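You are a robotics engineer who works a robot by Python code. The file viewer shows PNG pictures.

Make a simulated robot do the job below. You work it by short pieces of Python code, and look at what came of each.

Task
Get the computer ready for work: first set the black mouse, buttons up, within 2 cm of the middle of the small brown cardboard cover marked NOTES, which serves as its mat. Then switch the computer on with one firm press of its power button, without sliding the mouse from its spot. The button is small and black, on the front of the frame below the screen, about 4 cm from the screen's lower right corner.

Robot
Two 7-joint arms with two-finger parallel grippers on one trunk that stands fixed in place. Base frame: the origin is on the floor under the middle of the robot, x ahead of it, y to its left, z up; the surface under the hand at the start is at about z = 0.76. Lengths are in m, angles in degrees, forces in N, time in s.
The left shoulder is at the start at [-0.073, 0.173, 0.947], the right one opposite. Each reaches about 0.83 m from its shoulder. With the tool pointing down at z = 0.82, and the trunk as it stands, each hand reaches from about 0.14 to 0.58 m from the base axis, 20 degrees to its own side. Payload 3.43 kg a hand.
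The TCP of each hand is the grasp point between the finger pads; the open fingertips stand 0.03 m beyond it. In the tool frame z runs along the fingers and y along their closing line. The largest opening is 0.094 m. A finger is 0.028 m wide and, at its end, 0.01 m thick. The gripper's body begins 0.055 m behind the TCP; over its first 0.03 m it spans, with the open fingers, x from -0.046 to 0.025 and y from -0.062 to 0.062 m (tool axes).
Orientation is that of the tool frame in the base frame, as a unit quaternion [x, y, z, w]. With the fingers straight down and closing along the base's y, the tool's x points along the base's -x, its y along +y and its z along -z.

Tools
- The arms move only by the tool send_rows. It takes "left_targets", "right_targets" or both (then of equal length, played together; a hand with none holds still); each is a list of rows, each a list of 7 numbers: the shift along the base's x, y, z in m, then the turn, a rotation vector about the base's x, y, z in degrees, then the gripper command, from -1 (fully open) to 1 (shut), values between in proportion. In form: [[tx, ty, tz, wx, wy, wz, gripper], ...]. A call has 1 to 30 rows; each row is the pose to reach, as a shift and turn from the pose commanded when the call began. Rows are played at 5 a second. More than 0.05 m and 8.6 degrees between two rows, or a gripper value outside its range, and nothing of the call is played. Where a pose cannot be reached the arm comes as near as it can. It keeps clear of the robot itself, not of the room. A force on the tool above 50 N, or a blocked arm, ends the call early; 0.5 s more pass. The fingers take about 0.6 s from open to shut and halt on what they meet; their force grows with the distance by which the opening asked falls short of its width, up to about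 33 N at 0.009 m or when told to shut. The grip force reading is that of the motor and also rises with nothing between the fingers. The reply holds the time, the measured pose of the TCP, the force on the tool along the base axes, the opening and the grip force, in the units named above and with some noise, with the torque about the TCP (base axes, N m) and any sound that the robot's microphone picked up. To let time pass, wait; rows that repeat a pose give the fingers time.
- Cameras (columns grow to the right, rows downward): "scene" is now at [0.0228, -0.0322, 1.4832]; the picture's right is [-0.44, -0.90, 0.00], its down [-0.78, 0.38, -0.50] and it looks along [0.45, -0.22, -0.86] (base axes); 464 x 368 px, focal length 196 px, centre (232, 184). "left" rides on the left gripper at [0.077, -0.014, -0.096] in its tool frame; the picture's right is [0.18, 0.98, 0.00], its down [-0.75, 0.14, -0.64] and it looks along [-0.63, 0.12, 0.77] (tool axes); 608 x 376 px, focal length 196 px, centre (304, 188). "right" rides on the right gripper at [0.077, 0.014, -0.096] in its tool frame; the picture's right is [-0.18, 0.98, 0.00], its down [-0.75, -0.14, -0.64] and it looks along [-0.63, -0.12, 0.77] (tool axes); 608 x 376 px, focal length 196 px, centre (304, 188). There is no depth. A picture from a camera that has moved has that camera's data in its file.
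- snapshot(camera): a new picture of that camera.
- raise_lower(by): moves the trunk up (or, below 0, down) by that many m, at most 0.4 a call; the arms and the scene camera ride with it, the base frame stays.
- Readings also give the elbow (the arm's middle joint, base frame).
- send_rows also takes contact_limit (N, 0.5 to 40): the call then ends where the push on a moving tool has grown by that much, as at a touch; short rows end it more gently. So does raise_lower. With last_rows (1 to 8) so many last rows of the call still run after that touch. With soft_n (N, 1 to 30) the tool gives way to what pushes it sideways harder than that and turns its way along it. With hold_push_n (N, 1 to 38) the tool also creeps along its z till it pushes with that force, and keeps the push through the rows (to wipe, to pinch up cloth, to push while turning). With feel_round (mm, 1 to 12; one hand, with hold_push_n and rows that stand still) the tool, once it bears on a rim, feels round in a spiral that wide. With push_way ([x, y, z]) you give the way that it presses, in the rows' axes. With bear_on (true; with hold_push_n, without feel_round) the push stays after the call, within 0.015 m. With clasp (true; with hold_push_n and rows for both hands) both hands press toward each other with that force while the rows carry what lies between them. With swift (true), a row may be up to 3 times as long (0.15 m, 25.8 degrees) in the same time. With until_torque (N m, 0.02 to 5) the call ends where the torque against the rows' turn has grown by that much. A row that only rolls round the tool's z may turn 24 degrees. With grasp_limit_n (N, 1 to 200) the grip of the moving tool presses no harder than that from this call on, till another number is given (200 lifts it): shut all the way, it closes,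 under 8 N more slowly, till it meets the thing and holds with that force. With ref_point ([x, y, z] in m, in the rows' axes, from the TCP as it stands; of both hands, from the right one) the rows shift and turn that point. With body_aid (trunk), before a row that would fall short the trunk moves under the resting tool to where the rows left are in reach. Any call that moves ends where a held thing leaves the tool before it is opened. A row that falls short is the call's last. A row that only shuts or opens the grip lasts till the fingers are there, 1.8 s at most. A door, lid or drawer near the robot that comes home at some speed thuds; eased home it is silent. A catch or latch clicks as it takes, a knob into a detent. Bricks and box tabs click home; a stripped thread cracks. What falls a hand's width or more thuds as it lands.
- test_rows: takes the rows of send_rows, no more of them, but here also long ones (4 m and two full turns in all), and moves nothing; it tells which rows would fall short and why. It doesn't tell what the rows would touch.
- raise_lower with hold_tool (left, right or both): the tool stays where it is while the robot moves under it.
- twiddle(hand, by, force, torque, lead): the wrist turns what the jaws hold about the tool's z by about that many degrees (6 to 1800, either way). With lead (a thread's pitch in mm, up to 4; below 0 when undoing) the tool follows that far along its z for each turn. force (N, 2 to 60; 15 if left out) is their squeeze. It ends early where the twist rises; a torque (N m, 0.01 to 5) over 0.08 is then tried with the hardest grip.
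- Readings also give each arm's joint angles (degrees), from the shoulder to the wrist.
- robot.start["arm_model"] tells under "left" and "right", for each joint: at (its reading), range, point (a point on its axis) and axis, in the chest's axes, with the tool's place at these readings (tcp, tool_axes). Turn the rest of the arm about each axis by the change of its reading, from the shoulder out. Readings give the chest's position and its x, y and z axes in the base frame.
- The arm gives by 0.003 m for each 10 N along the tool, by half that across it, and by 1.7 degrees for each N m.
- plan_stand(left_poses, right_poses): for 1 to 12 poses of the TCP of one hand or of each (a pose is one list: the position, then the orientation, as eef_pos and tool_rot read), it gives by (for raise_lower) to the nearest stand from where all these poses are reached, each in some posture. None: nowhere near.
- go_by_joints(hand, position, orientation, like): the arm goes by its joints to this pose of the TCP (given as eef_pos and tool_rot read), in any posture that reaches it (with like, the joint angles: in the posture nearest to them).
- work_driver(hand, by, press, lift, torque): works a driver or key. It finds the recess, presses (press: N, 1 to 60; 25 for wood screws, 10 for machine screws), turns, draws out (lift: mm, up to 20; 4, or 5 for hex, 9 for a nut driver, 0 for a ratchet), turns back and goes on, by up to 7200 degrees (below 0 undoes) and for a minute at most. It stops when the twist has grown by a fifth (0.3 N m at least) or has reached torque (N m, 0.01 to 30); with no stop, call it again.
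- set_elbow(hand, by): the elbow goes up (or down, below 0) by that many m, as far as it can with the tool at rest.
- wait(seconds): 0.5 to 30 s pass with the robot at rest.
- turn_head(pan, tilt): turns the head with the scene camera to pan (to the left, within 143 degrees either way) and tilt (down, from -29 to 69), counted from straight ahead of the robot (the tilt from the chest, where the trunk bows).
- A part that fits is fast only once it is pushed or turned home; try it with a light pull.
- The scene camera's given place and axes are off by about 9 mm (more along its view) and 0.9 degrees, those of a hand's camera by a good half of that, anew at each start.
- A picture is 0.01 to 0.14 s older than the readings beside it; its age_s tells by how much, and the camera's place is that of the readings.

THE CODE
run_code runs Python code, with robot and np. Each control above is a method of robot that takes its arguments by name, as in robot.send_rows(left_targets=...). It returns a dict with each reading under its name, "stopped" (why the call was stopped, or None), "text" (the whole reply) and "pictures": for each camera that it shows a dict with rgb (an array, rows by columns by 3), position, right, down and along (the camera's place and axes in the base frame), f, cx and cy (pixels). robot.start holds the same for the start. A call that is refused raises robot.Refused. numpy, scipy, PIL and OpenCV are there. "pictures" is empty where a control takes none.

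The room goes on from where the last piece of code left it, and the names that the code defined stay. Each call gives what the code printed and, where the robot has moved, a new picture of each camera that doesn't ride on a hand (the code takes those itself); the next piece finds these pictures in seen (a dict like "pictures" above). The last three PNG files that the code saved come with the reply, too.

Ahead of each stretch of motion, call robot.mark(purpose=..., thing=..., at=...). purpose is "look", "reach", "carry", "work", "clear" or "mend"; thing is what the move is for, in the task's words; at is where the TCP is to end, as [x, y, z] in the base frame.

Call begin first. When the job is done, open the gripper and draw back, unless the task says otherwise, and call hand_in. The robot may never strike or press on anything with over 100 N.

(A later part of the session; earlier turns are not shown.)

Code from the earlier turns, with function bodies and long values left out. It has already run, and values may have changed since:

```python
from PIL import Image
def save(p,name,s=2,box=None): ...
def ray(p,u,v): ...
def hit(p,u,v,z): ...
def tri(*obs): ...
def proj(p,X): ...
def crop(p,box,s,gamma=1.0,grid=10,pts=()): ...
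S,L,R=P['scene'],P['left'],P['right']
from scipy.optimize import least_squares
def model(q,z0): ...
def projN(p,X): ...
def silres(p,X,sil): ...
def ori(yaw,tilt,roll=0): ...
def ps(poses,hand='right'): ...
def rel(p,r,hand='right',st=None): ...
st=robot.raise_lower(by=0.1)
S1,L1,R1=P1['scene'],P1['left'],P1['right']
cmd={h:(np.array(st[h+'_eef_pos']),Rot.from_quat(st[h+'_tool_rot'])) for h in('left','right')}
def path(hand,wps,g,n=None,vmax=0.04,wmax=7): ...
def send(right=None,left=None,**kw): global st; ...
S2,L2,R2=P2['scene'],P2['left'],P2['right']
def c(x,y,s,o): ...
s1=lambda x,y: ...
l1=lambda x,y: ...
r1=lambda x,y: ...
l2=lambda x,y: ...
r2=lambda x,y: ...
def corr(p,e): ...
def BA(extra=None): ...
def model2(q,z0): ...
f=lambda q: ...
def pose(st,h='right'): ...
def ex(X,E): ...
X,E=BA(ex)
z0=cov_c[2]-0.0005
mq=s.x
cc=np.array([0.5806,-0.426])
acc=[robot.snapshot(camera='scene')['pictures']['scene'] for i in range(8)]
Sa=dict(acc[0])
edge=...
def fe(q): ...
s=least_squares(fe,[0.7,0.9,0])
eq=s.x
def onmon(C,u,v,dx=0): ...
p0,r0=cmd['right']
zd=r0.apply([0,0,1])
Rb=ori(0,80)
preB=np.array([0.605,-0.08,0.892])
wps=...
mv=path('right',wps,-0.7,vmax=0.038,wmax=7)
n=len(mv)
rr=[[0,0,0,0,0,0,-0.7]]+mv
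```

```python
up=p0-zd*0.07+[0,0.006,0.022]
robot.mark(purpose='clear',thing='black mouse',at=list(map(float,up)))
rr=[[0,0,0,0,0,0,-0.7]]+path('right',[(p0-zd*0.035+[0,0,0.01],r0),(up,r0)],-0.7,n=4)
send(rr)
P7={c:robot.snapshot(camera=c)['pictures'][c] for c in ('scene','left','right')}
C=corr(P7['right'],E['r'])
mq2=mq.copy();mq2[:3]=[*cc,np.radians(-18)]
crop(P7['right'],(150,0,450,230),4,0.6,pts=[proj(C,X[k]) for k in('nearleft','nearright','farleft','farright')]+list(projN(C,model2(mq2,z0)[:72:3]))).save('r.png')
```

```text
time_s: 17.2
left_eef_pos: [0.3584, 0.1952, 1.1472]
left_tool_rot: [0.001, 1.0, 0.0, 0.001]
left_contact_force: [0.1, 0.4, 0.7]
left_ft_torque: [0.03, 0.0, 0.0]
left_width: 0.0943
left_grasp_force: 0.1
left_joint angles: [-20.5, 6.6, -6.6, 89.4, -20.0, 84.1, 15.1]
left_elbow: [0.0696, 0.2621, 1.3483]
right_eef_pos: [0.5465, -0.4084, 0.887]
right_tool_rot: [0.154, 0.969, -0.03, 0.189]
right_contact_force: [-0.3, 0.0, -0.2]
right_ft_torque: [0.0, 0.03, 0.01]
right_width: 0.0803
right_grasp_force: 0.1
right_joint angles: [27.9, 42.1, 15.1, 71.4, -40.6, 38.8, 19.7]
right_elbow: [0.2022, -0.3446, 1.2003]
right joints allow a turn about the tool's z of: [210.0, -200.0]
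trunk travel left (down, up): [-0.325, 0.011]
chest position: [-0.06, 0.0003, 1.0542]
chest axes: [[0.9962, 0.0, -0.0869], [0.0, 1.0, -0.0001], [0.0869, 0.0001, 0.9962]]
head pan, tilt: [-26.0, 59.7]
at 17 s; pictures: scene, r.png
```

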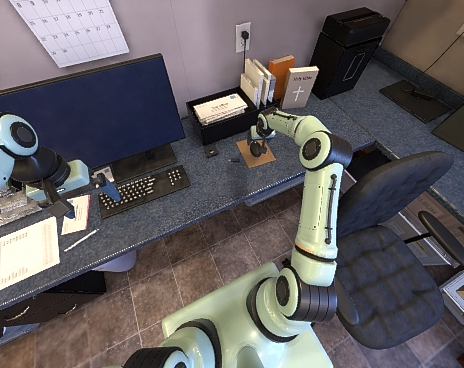

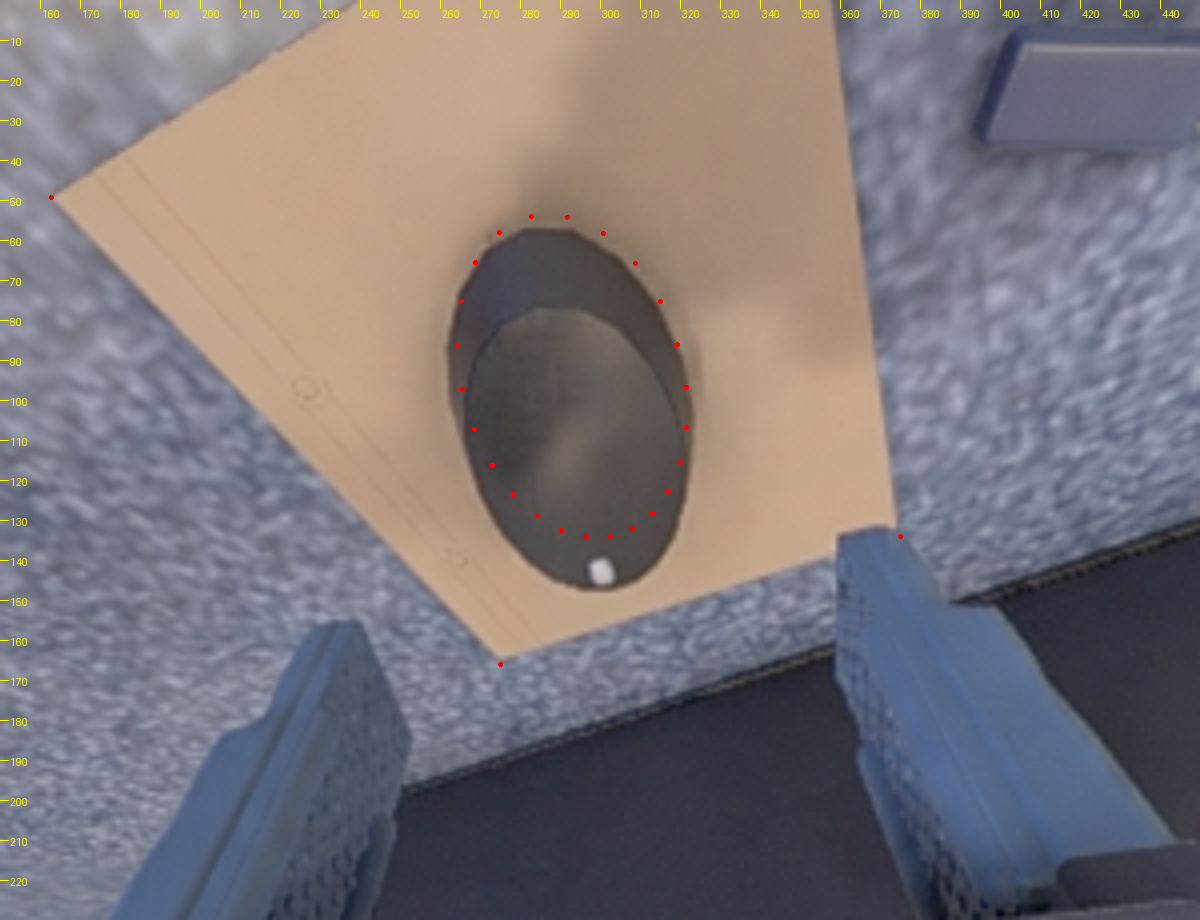

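```python
cmd['right']=pose(st)
wps=[(np.array([0.548,-0.33,0.915]),ori(-12,39)),(np.array([0.555,-0.22,0.922]),ori(-6,60)),(np.array([0.575,-0.10,0.903]),ori(-1,77)),(preB,Rb)]
rr=path('right',wps,-0.7,vmax=0.038,wmax=6.5)
n=len(rr)
for i,row in enumerate(rr): row[6]=float(np.interp(i,[0,n-6],[-0.7,1]))
t=robot.test_rows(right_targets=rr)['text'];print(n,t)
if 'every row' in t:
    robot.mark(purpose='reach',thing='power button',at=list(map(float,preB)))
    send(rr)
    P8={c:robot.snapshot(camera=c)['pictures'][c] for c in ('scene','left','right')}
    C=corr(P8['right'],E['r'])
    crop(P8['right'],(0,0,608,376),2,0.7,grid=50).save('r.png')
    crop(P8['right'],(230,70,380,190),8,0.5,pts=[proj(C,[0.698,-0.08,0.891])]).save('r2.png')
    save(P8['scene'],'s.png',3)
```

```text
15 every row is in reach
time_s: 21.3
left_eef_pos: [0.3585, 0.1951, 1.1472]
left_tool_rot: [0.001, 1.0, 0.0, 0.002]
left_contact_force: [-0.1, 0.2, 0.3]
left_ft_torque: [-0.02, -0.01, 0.0]
left_width: 0.0943
left_grasp_force: 0.1
left_joint angles: [-20.5, 6.6, -6.6, 89.4, -20.0, 84.1, 15.1]
left_elbow: [0.0696, 0.2621, 1.3483]
right_eef_pos: [0.6033, -0.0795, 0.8921]
right_tool_rot: [0.0, 0.767, -0.001, 0.642]
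right_contact_force: [-0.2, 0.1, 0.1]
right_ft_torque: [0.0, -0.03, 0.02]
right_width: 0.0
right_grasp_force: 4.2
right_joint angles: [-51.7, 86.5, -66.9, 98.7, 16.4, -46.6, 41.9]
right_elbow: [0.2032, 0.0412, 1.1177]
right joints allow a turn about the tool's z of: [290.0, -260.0]
trunk travel left (down, up): [-0.325, 0.011]
chest position: [-0.0601, 0.0002, 1.0539]
chest axes: [[0.9962, 0.0, -0.0874], [0.0, 1.0, 0.0], [0.0874, 0.0, 0.9962]]
head pan, tilt: [-26.0, 59.7]
at 21 s; pictures: scene, r.png, r2.png, s.png
```

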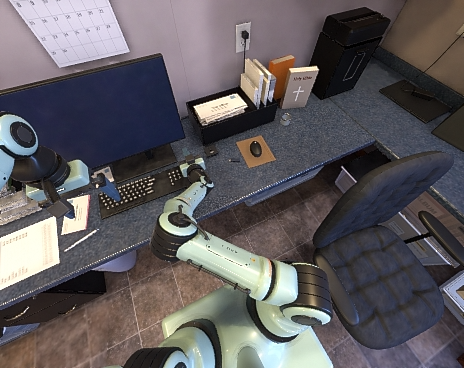

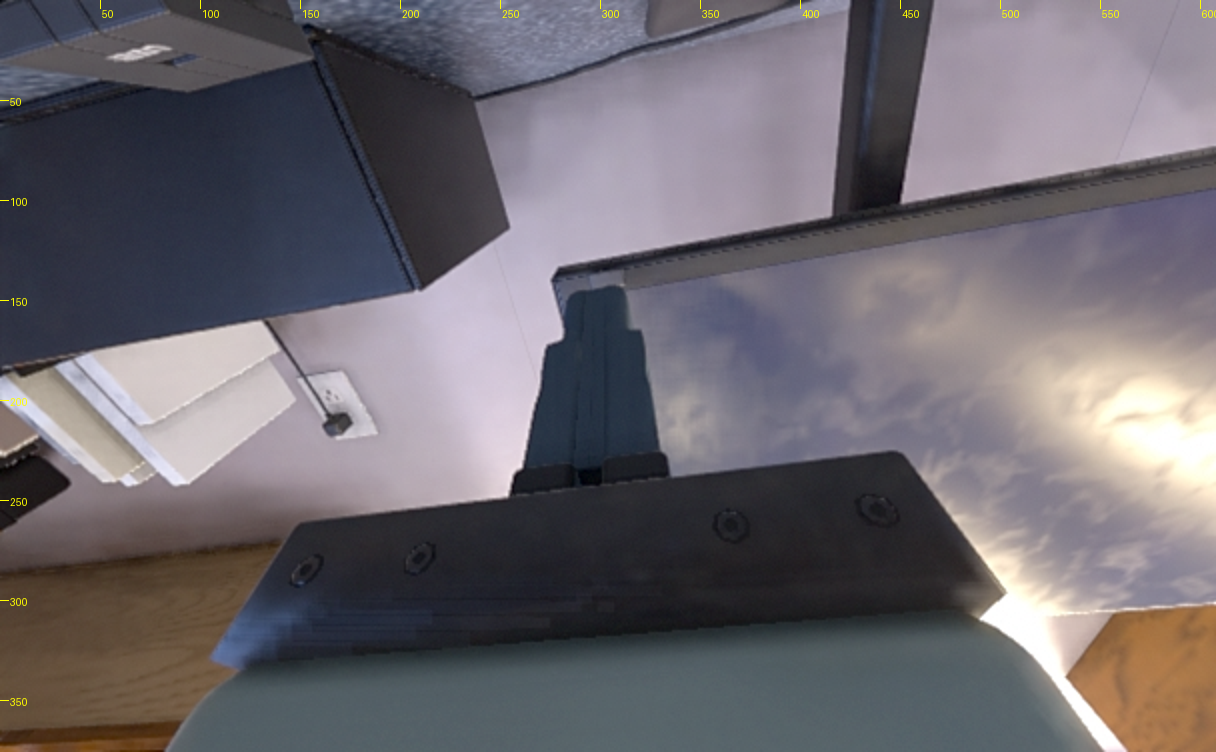

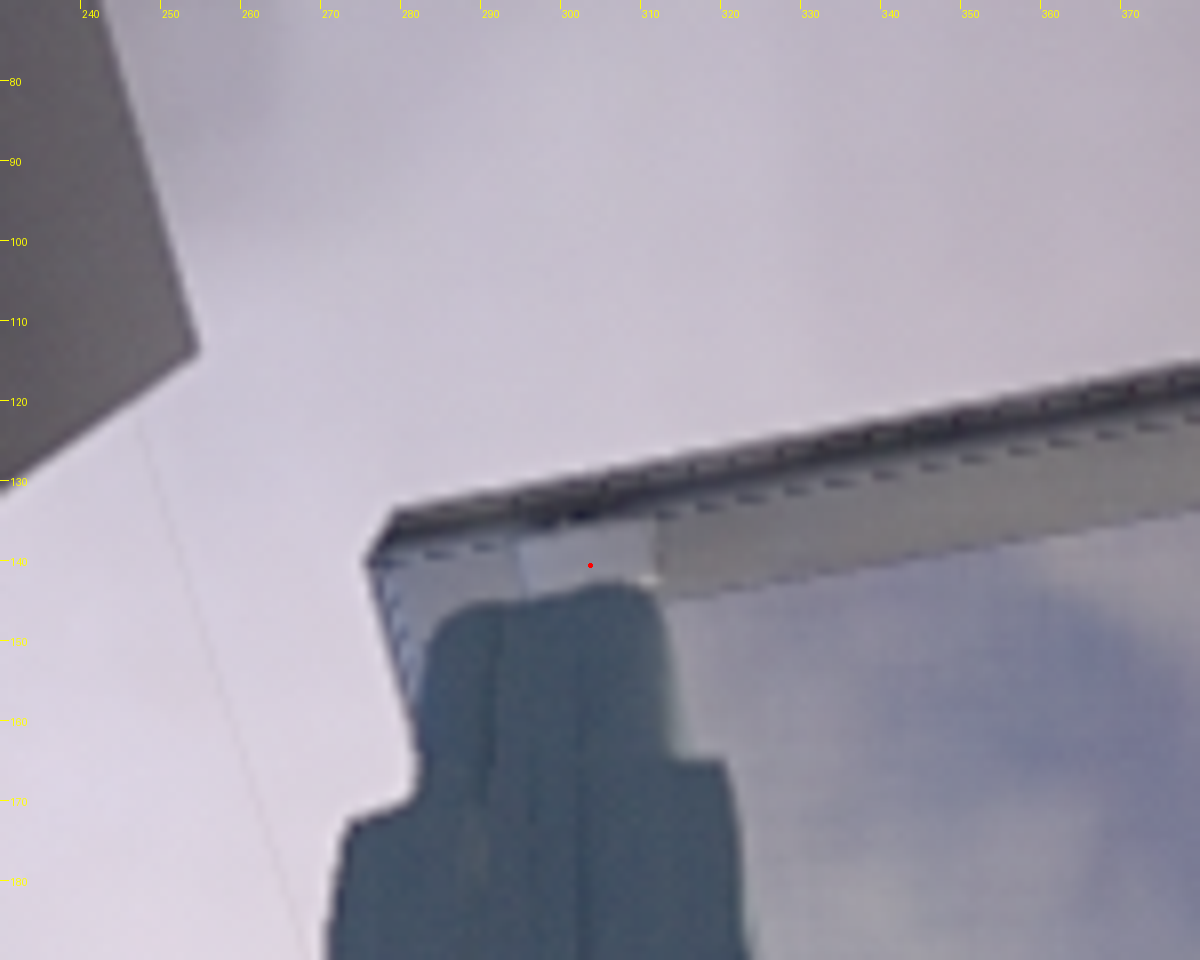

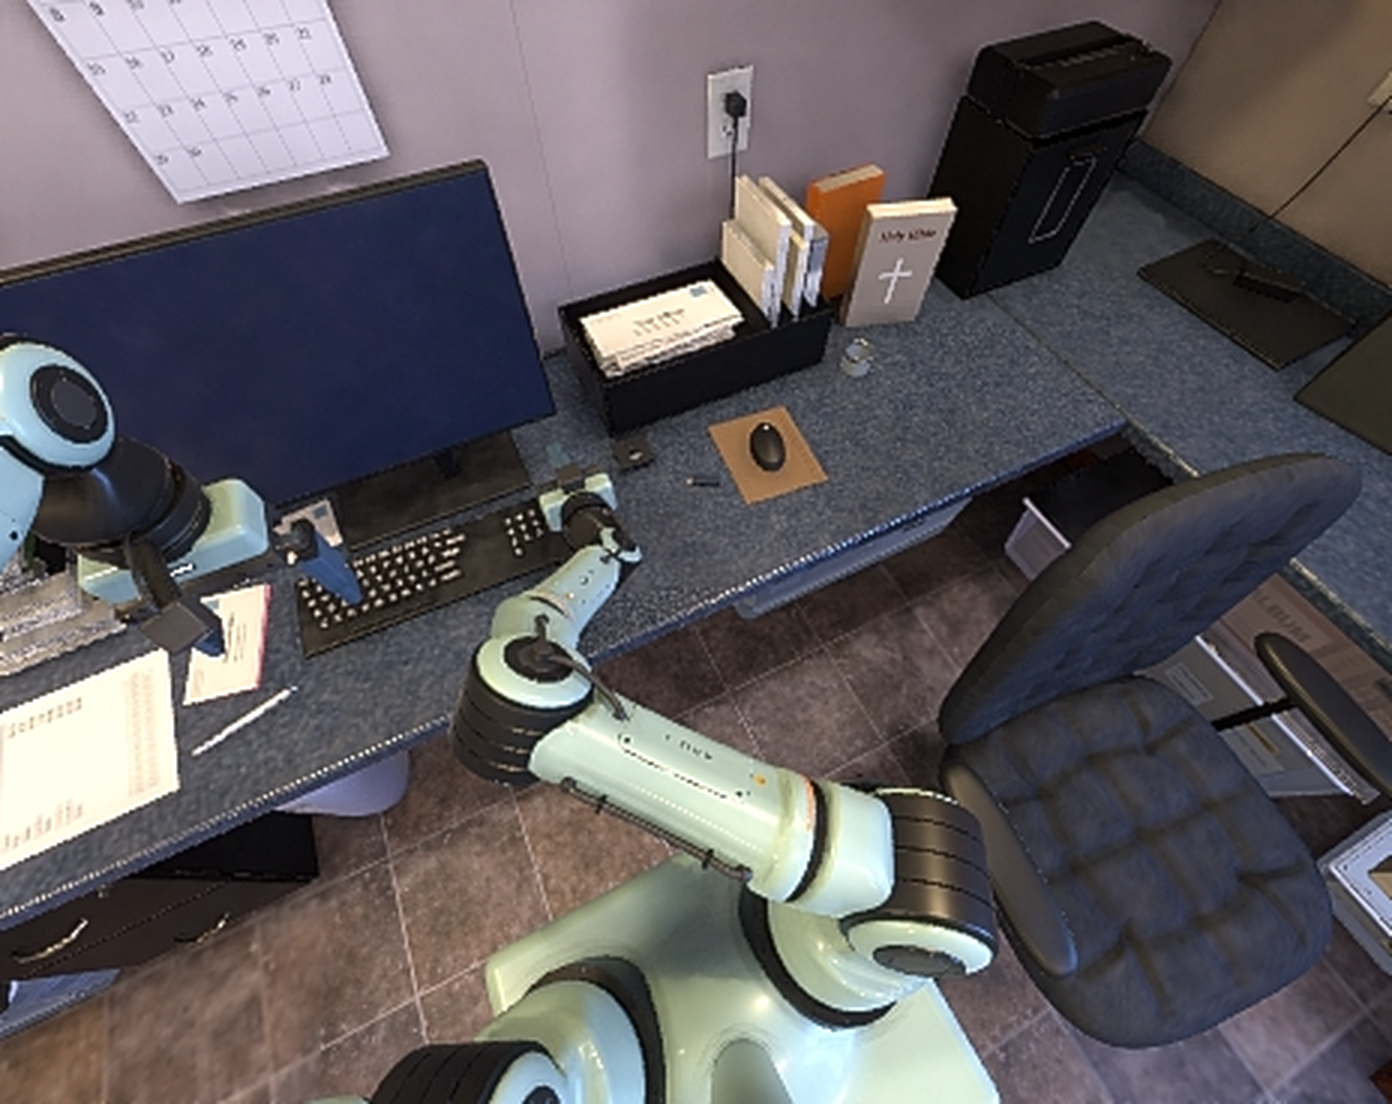

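```python
def avg(cam,n=8):
    acc=[robot.snapshot(camera=cam)['pictures'][cam] for i in range(n)]
    a=dict(acc[0]);a['rgb']=np.round(np.mean([x['rgb'] for x in acc],axis=0)).astype(np.uint8)
    a['position']=np.mean([x['position'] for x in acc],axis=0);return a
R8=avg('right');C=corr(R8,E['r'])
crop(R8,(268,122,332,160),20,0.6,grid=4).save('r2.png')
print('btn corners',[onmon(C,*q,dx=-0.003).round(4) for q in[(294.5,137.5),(311.5,134.7),(312,142.6)]])
print('screen edge',onmon(C,320,144).round(4),onmon(C,600,95.5).round(4))
print('frame corner',onmon(C,275.8,140.3).round(4))
print(tri((C,303.5,139.7),(corr(L1,E['l']),231.7,217),(corr(S,E['s']),173.5,121.6)))
edge.append((R8,'r',[(320,144),(379,133.8)]))
s=least_squares(fe,[0.7,0.9,0]);print(s.x,s.fun.round(2))
p,r=pose(st)
print([proj(C,p+r.apply([0.014,y,0.03])).round(1) for y in(-0.01,0,0.01)])
```

```text
btn corners [array([ 0.6977, -0.0887,  0.886 ]), array([ 0.6977, -0.0713,  0.8863]), array([ 0.6977, -0.0721,  0.8943])]
screen edge [ 0.7006 -0.0643  0.8981] [0.6998 0.1885 0.8981]
frame corner [ 0.7008 -0.1088  0.8862]
(array([ 0.70327123, -0.08054849,  0.89142316]), [0.0001, 0.0004, 0.0004])
[ 0.69896955  0.89739582 -0.00125372] [-0.29 -0.27 -0.93 -0.42  1.08  0.53 -0.4   0.19  0.53  0.66  0.21  0.27]
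[array([282.8, 145.8]), array([297.1, 143.3]), array([311.6, 140.7])]
at 21 s; pictures: r2.png
```

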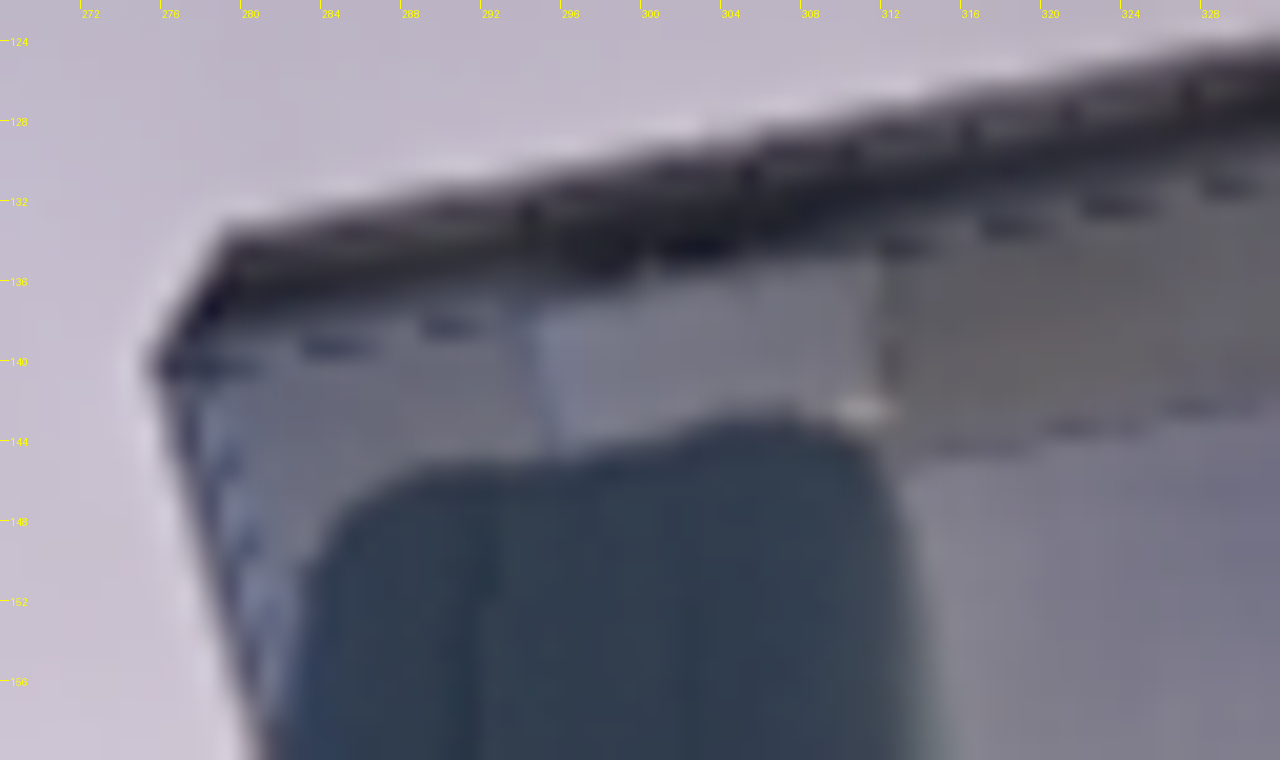

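```python
cmd['right']=(pose(st)[0],Rb)
near=np.array([0.655,-0.080,0.8862])
rr=path('right',[(near,Rb)],1,n=4)
robot.mark(purpose='reach',thing='power button',at=list(map(float,near)))
send(rr)
R9=avg('right',5);C=corr(R9,E['r'])
B=np.array([0.6977,-0.080,0.8905])
crop(R9,(240,110,370,200),9,0.6,pts=[proj(C,B+[0,a*0.0087,b*0.004]) for a in(-1,1) for b in(-1,1)]).save('r2.png')
crop(R9,(0,0,608,376),2,0.7,grid=50).save('r.png')
L9=avg('left',3);save(L9,'l.png',2)
```

```text
time_s: 22.5
left_eef_pos: [0.3586, 0.1952, 1.1472]
left_tool_rot: [0.001, 1.0, 0.0, 0.002]
left_contact_force: [0.3, -0.6, 0.0]
left_ft_torque: [0.03, 0.02, 0.01]
left_width: 0.0943
left_grasp_force: 0.0
left_joint angles: [-20.5, 6.6, -6.6, 89.5, -20.0, 84.0, 15.2]
left_elbow: [0.0696, 0.2621, 1.3483]
right_eef_pos: [0.6558, -0.08, 0.8849]
right_tool_rot: [0.001, 0.767, -0.001, 0.641]
right_contact_force: [0.7, -0.7, 0.4]
right_ft_torque: [0.0, -0.03, -0.02]
right_width: 0.0
right_grasp_force: 3.4
right_joint angles: [-44.3, 88.7, -67.7, 83.6, 16.6, -39.1, 40.4]
right_elbow: [0.2288, 0.0185, 1.0937]
right joints allow a turn about the tool's z of: [300.0, -260.0]
trunk travel left (down, up): [-0.325, 0.011]
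chest position: [-0.0596, 0.0002, 1.0544]
chest axes: [[0.9962, 0.0, -0.0867], [0.0, 1.0, 0.0], [0.0867, 0.0, 0.9962]]
head pan, tilt: [-26.0, 59.7]
at 23 s; pictures: scene, r2.png, r.png, l.png
```

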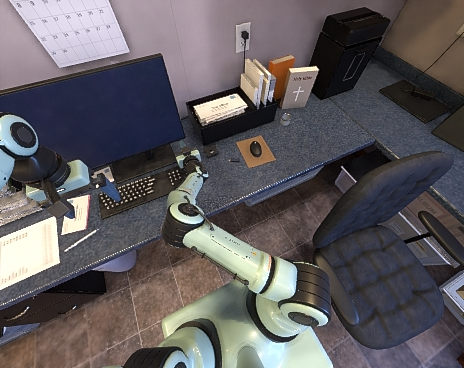

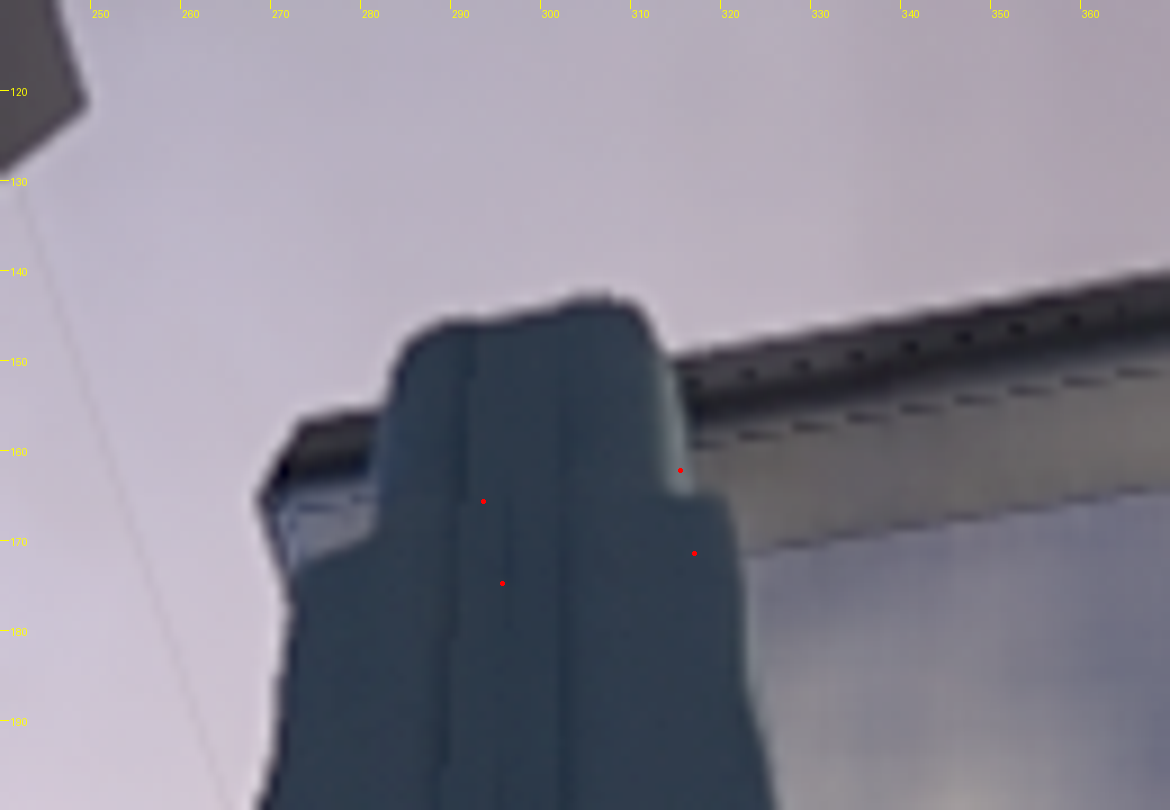

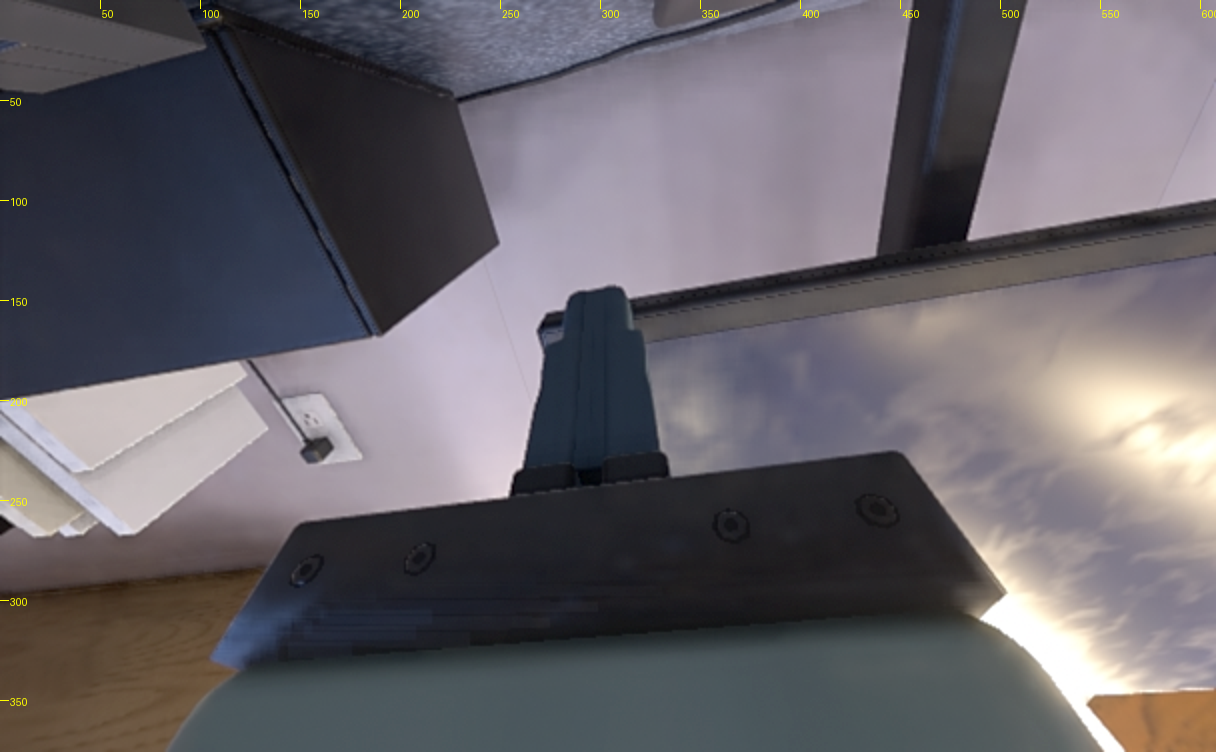

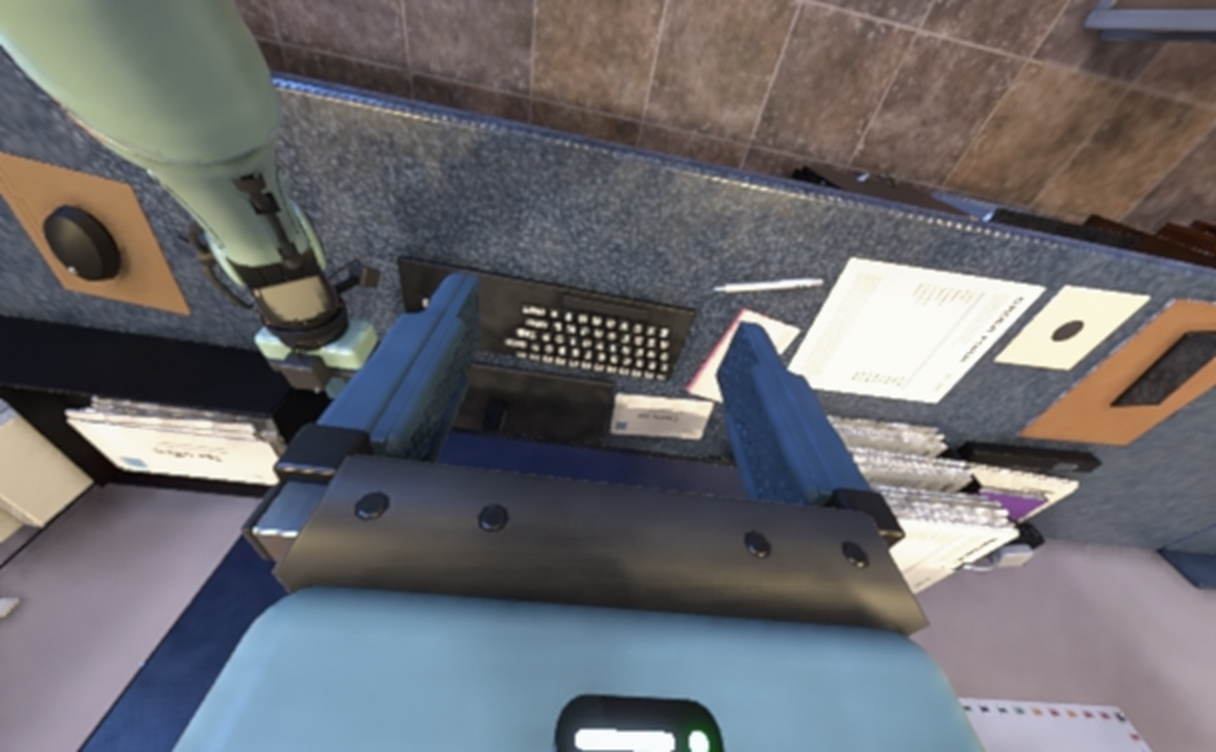

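```python
C8=corr(R8,E['r']);C9=corr(R9,E['r'])
print(tri((C8,275.8,140.3),(C9,*c(259,495,9,(240,110)))))
edge.append((R9,'r',[c(745,553,9,(240,110)),c(1160,488,9,(240,110))]))
s=least_squares(fe,[0.7,0.9,0]);print(s.x,s.fun.round(2))
print(onmon(C9,*c(745,553,9,(240,110))),onmon(C9,*c(259,495,9,(240,110))))
p,r=pose(st);print([ (p+r.apply([x,0,0.03])).round(4) for x in(-0.014,-0.011,0,0.014)])
Image.new('RGB',(8,8)).save('n.png')
```

```text
(array([ 0.71579112, -0.11271537,  0.88963979]), [0.0007, 0.0007])
[ 0.70036519  0.89710707 -0.00477256] [-0.15 -0.05 -1.15 -0.46  0.75  0.38 -0.61  0.31  0.3   0.65  0.96  0.97
 -0.54 -0.67]
[ 0.70064856 -0.06692934  0.89660773] [ 0.70078057 -0.10886146  0.88364937]
[array([ 0.6878, -0.0801,  0.8934]), array([ 0.6873, -0.0801,  0.8904]), array([ 0.6853, -0.0801,  0.8796]), array([ 0.6828, -0.0801,  0.8658])]
at 23 s; pictures: n.png
```

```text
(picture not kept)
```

```python
xs=[0.003,0.006]+list(0.006+0.0015*np.arange(1,18))
rr=[[float(x),0,0.0015 if i==0 else 0.0027,0,0,0,1] for i,x in enumerate(xs)]
xe=xs[-1]
rr+=[[float(xe+d),0,0.0027,0,0,0,1] for d in(0.001,-0.010,-0.03,-0.05)]
print(robot.test_rows(right_targets=rr)['text'])
robot.mark(purpose='work',thing='power button',at=[0.669,-0.080,0.888])
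send(rr,contact_limit=9,last_rows=4)
R10=avg('right',3);S10=avg('scene',3)
crop(R10,(0,0,608,376),2,0.7,grid=50).save('r.png');save(S10,'s.png',3)
```

```text
every row is in reach
time_s: 26.4
left_eef_pos: [0.3586, 0.1951, 1.1472]
left_tool_rot: [0.001, 1.0, 0.0, 0.001]
left_contact_force: [-0.3, -0.7, -0.6]
left_ft_torque: [0.03, 0.02, -0.04]
left_width: 0.0943
left_grasp_force: 0.1
left_joint angles: [-20.5, 6.6, -6.6, 89.5, -20.0, 84.0, 15.2]
left_elbow: [0.0696, 0.2621, 1.3483]
right_eef_pos: [0.6193, -0.0799, 0.8885]
right_tool_rot: [0.001, 0.767, -0.001, 0.641]
right_contact_force: [-0.9, 0.4, 0.1]
right_ft_torque: [-0.01, 0.0, -0.01]
right_width: 0.0
right_grasp_force: 3.6
right_joint angles: [-49.0, 86.5, -66.1, 94.2, 16.4, -44.9, 40.2]
right_elbow: [0.2113, 0.0318, 1.1131]
right joints allow a turn about the tool's z of: [290.0, -260.0]
a touch in row 10; it went on from row 20
trunk travel left (down, up): [-0.325, 0.011]
chest position: [-0.0596, 0.0002, 1.0544]
chest axes: [[0.9962, 0.0, -0.0866], [0.0, 1.0, 0.0], [0.0866, 0.0, 0.9962]]
head pan, tilt: [-26.0, 59.7]
heard: click
at 26 s; pictures: scene, r.png, s.png
```

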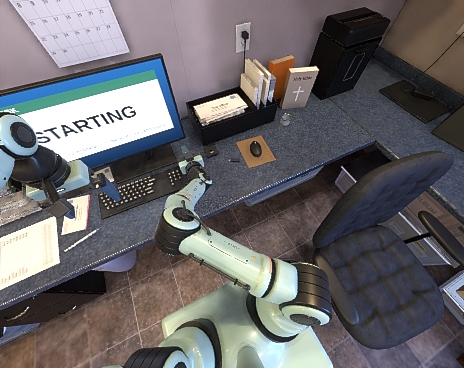

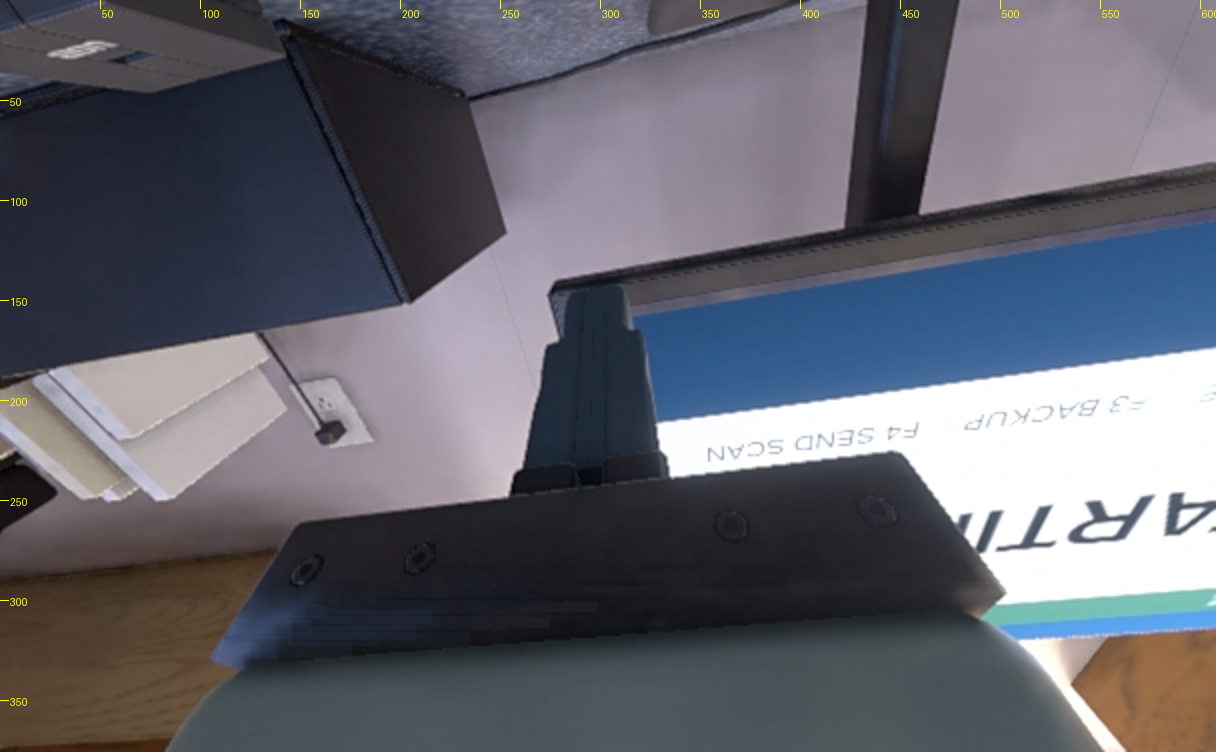

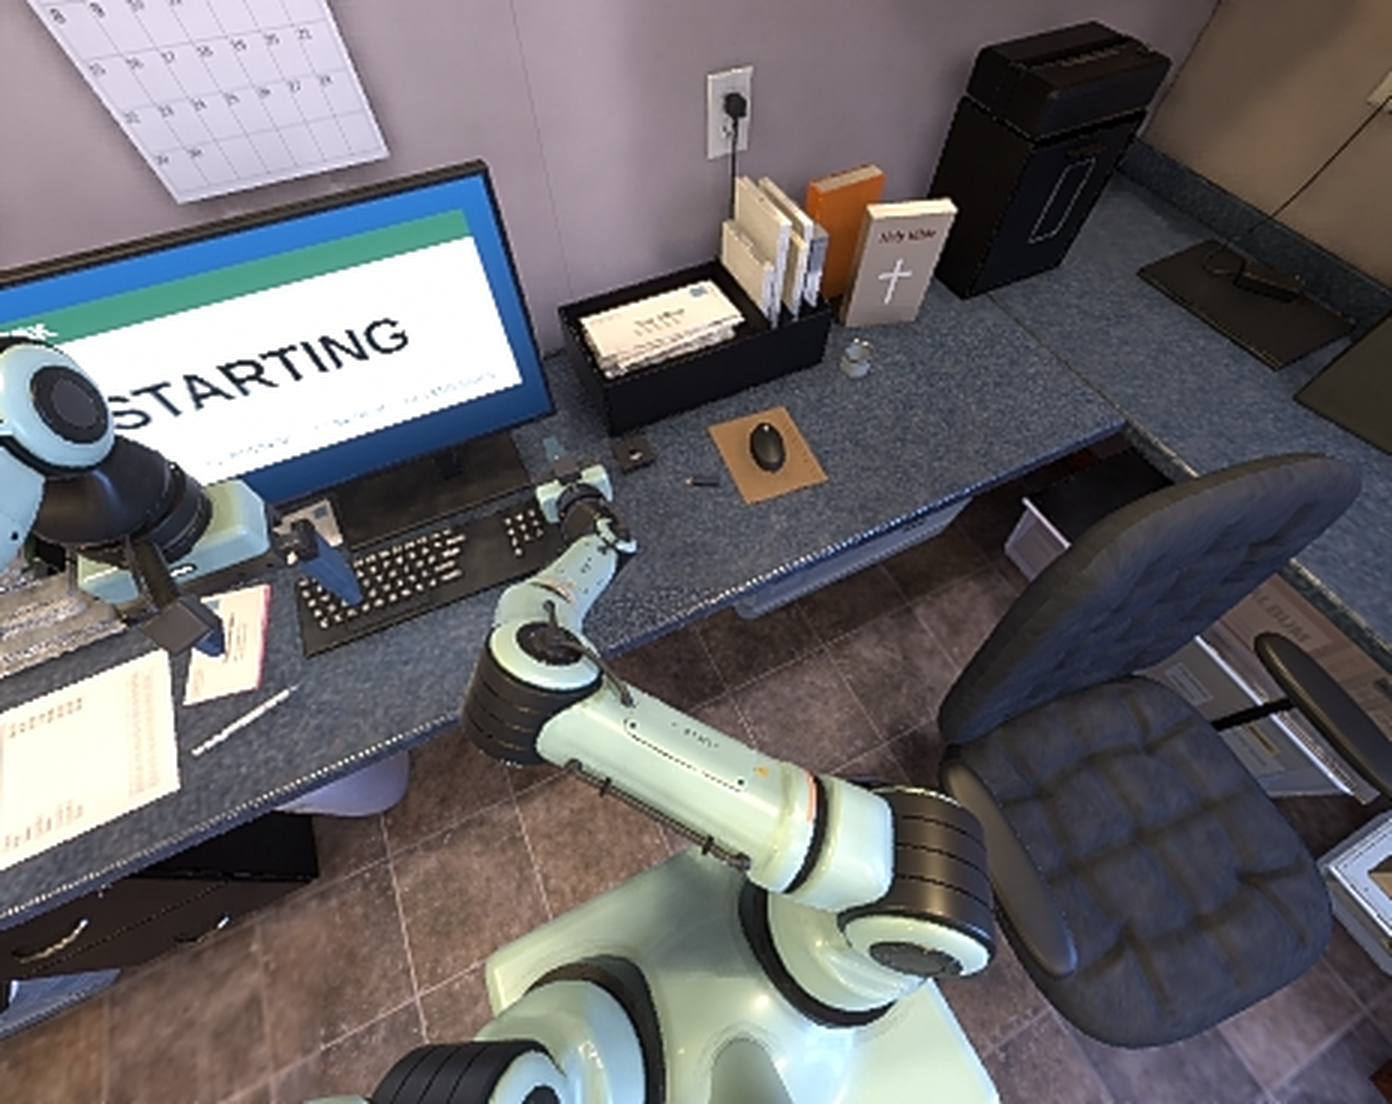

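```python
cmd['right']=(pose(st)[0],Rb)
end=np.array([0.54,-0.13,0.96])
rr=path('right',[(end,ori(0,72))],[1,-1],n=6)
t=robot.test_rows(right_targets=rr)['text'];print(t)
if 'every row' in t:
    robot.mark(purpose='clear',thing='power button',at=list(map(float,end)))
    send(rr)
    S11=avg('scene',4);save(S11,'s.png',3)
    C=corr(S11,E['s'])
    crop(S11,(225,125,290,175),16,0.7,pts=[proj(C,X[k]) for k in('nearleft','nearright','farleft','farright')]+list(projN(C,model2(mq2,z0)[:72:4]))).save('s2.png')
```

```text
every row is in reach
time_s: 28.0
left_eef_pos: [0.3584, 0.1953, 1.1472]
left_tool_rot: [0.001, 1.0, 0.0, 0.001]
left_contact_force: [-0.5, -0.3, 1.1]
left_ft_torque: [-0.02, -0.04, 0.03]
left_width: 0.0943
left_grasp_force: 0.1
left_joint angles: [-20.5, 6.6, -6.6, 89.4, -20.0, 84.1, 15.1]
left_elbow: [0.0696, 0.2621, 1.3483]
right_eef_pos: [0.539, -0.1301, 0.9611]
right_tool_rot: [0.0, 0.809, 0.0, 0.587]
right_contact_force: [0.0, -0.4, -0.1]
right_ft_torque: [0.03, -0.01, 0.01]
right_width: 0.0939
right_grasp_force: 0.1
right_joint angles: [-58.5, 66.9, -71.4, 118.8, -5.7, -47.9, 44.7]
right_elbow: [0.1743, 0.0087, 1.2275]
right joints allow a turn about the tool's z of: [310.0, -280.0]
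trunk travel left (down, up): [-0.325, 0.011]
chest position: [-0.0601, 0.0003, 1.054]
chest axes: [[0.9962, 0.0, -0.0873], [0.0, 1.0, -0.0001], [0.0873, 0.0001, 0.9962]]
head pan, tilt: [-26.0, 59.7]
at 28 s; pictures: scene, s.png, s2.png
```

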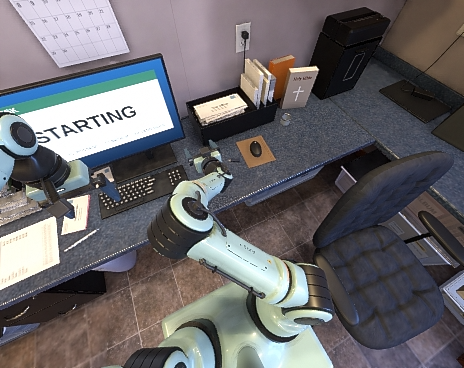

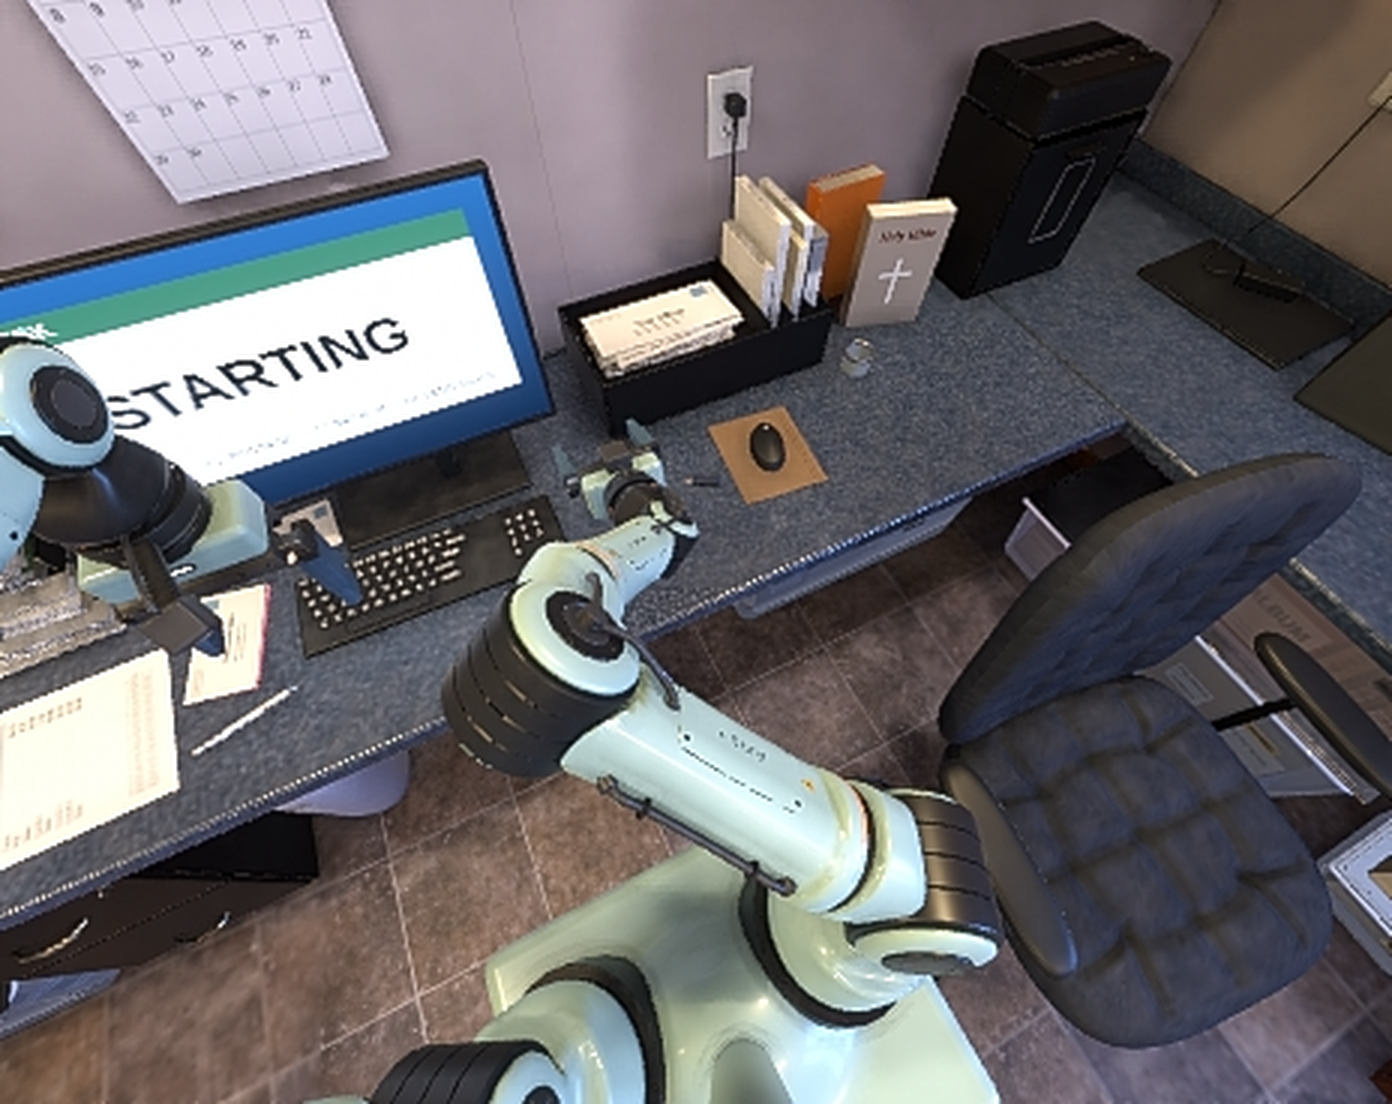

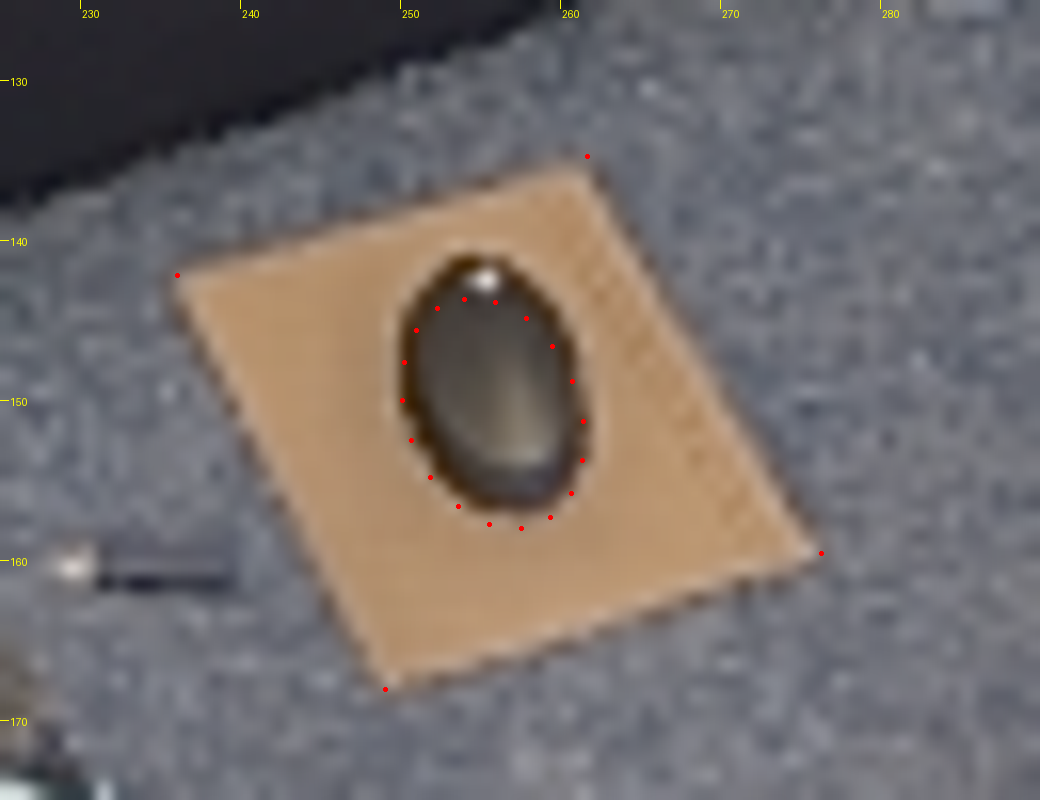

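```python
w=robot.wait(seconds=3);print(w['time_s'],w['stopped'],[l for l in w['text'].split('\n') if 'heard' in l])
save(avg('scene',2),'s.png',2)
```

```text
31.0 None []
at 31 s; pictures: scene, s.png
```

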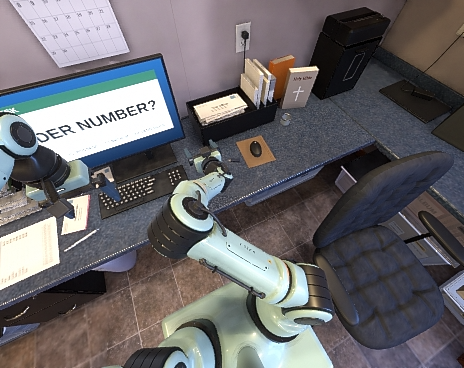

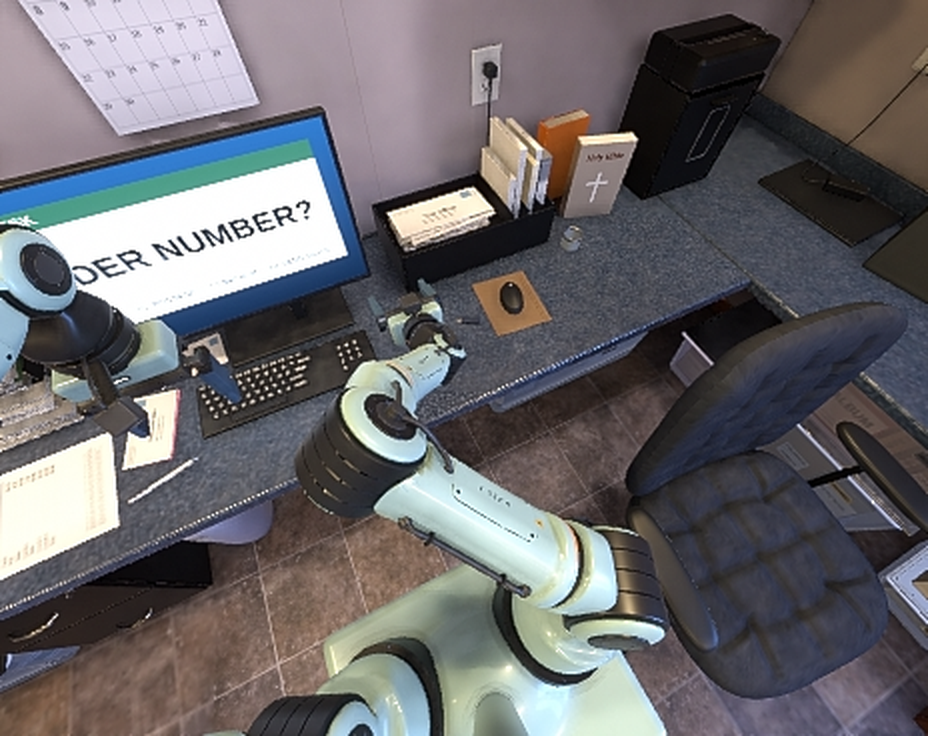

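Request:
hand_in()

```text
Handed in.
```

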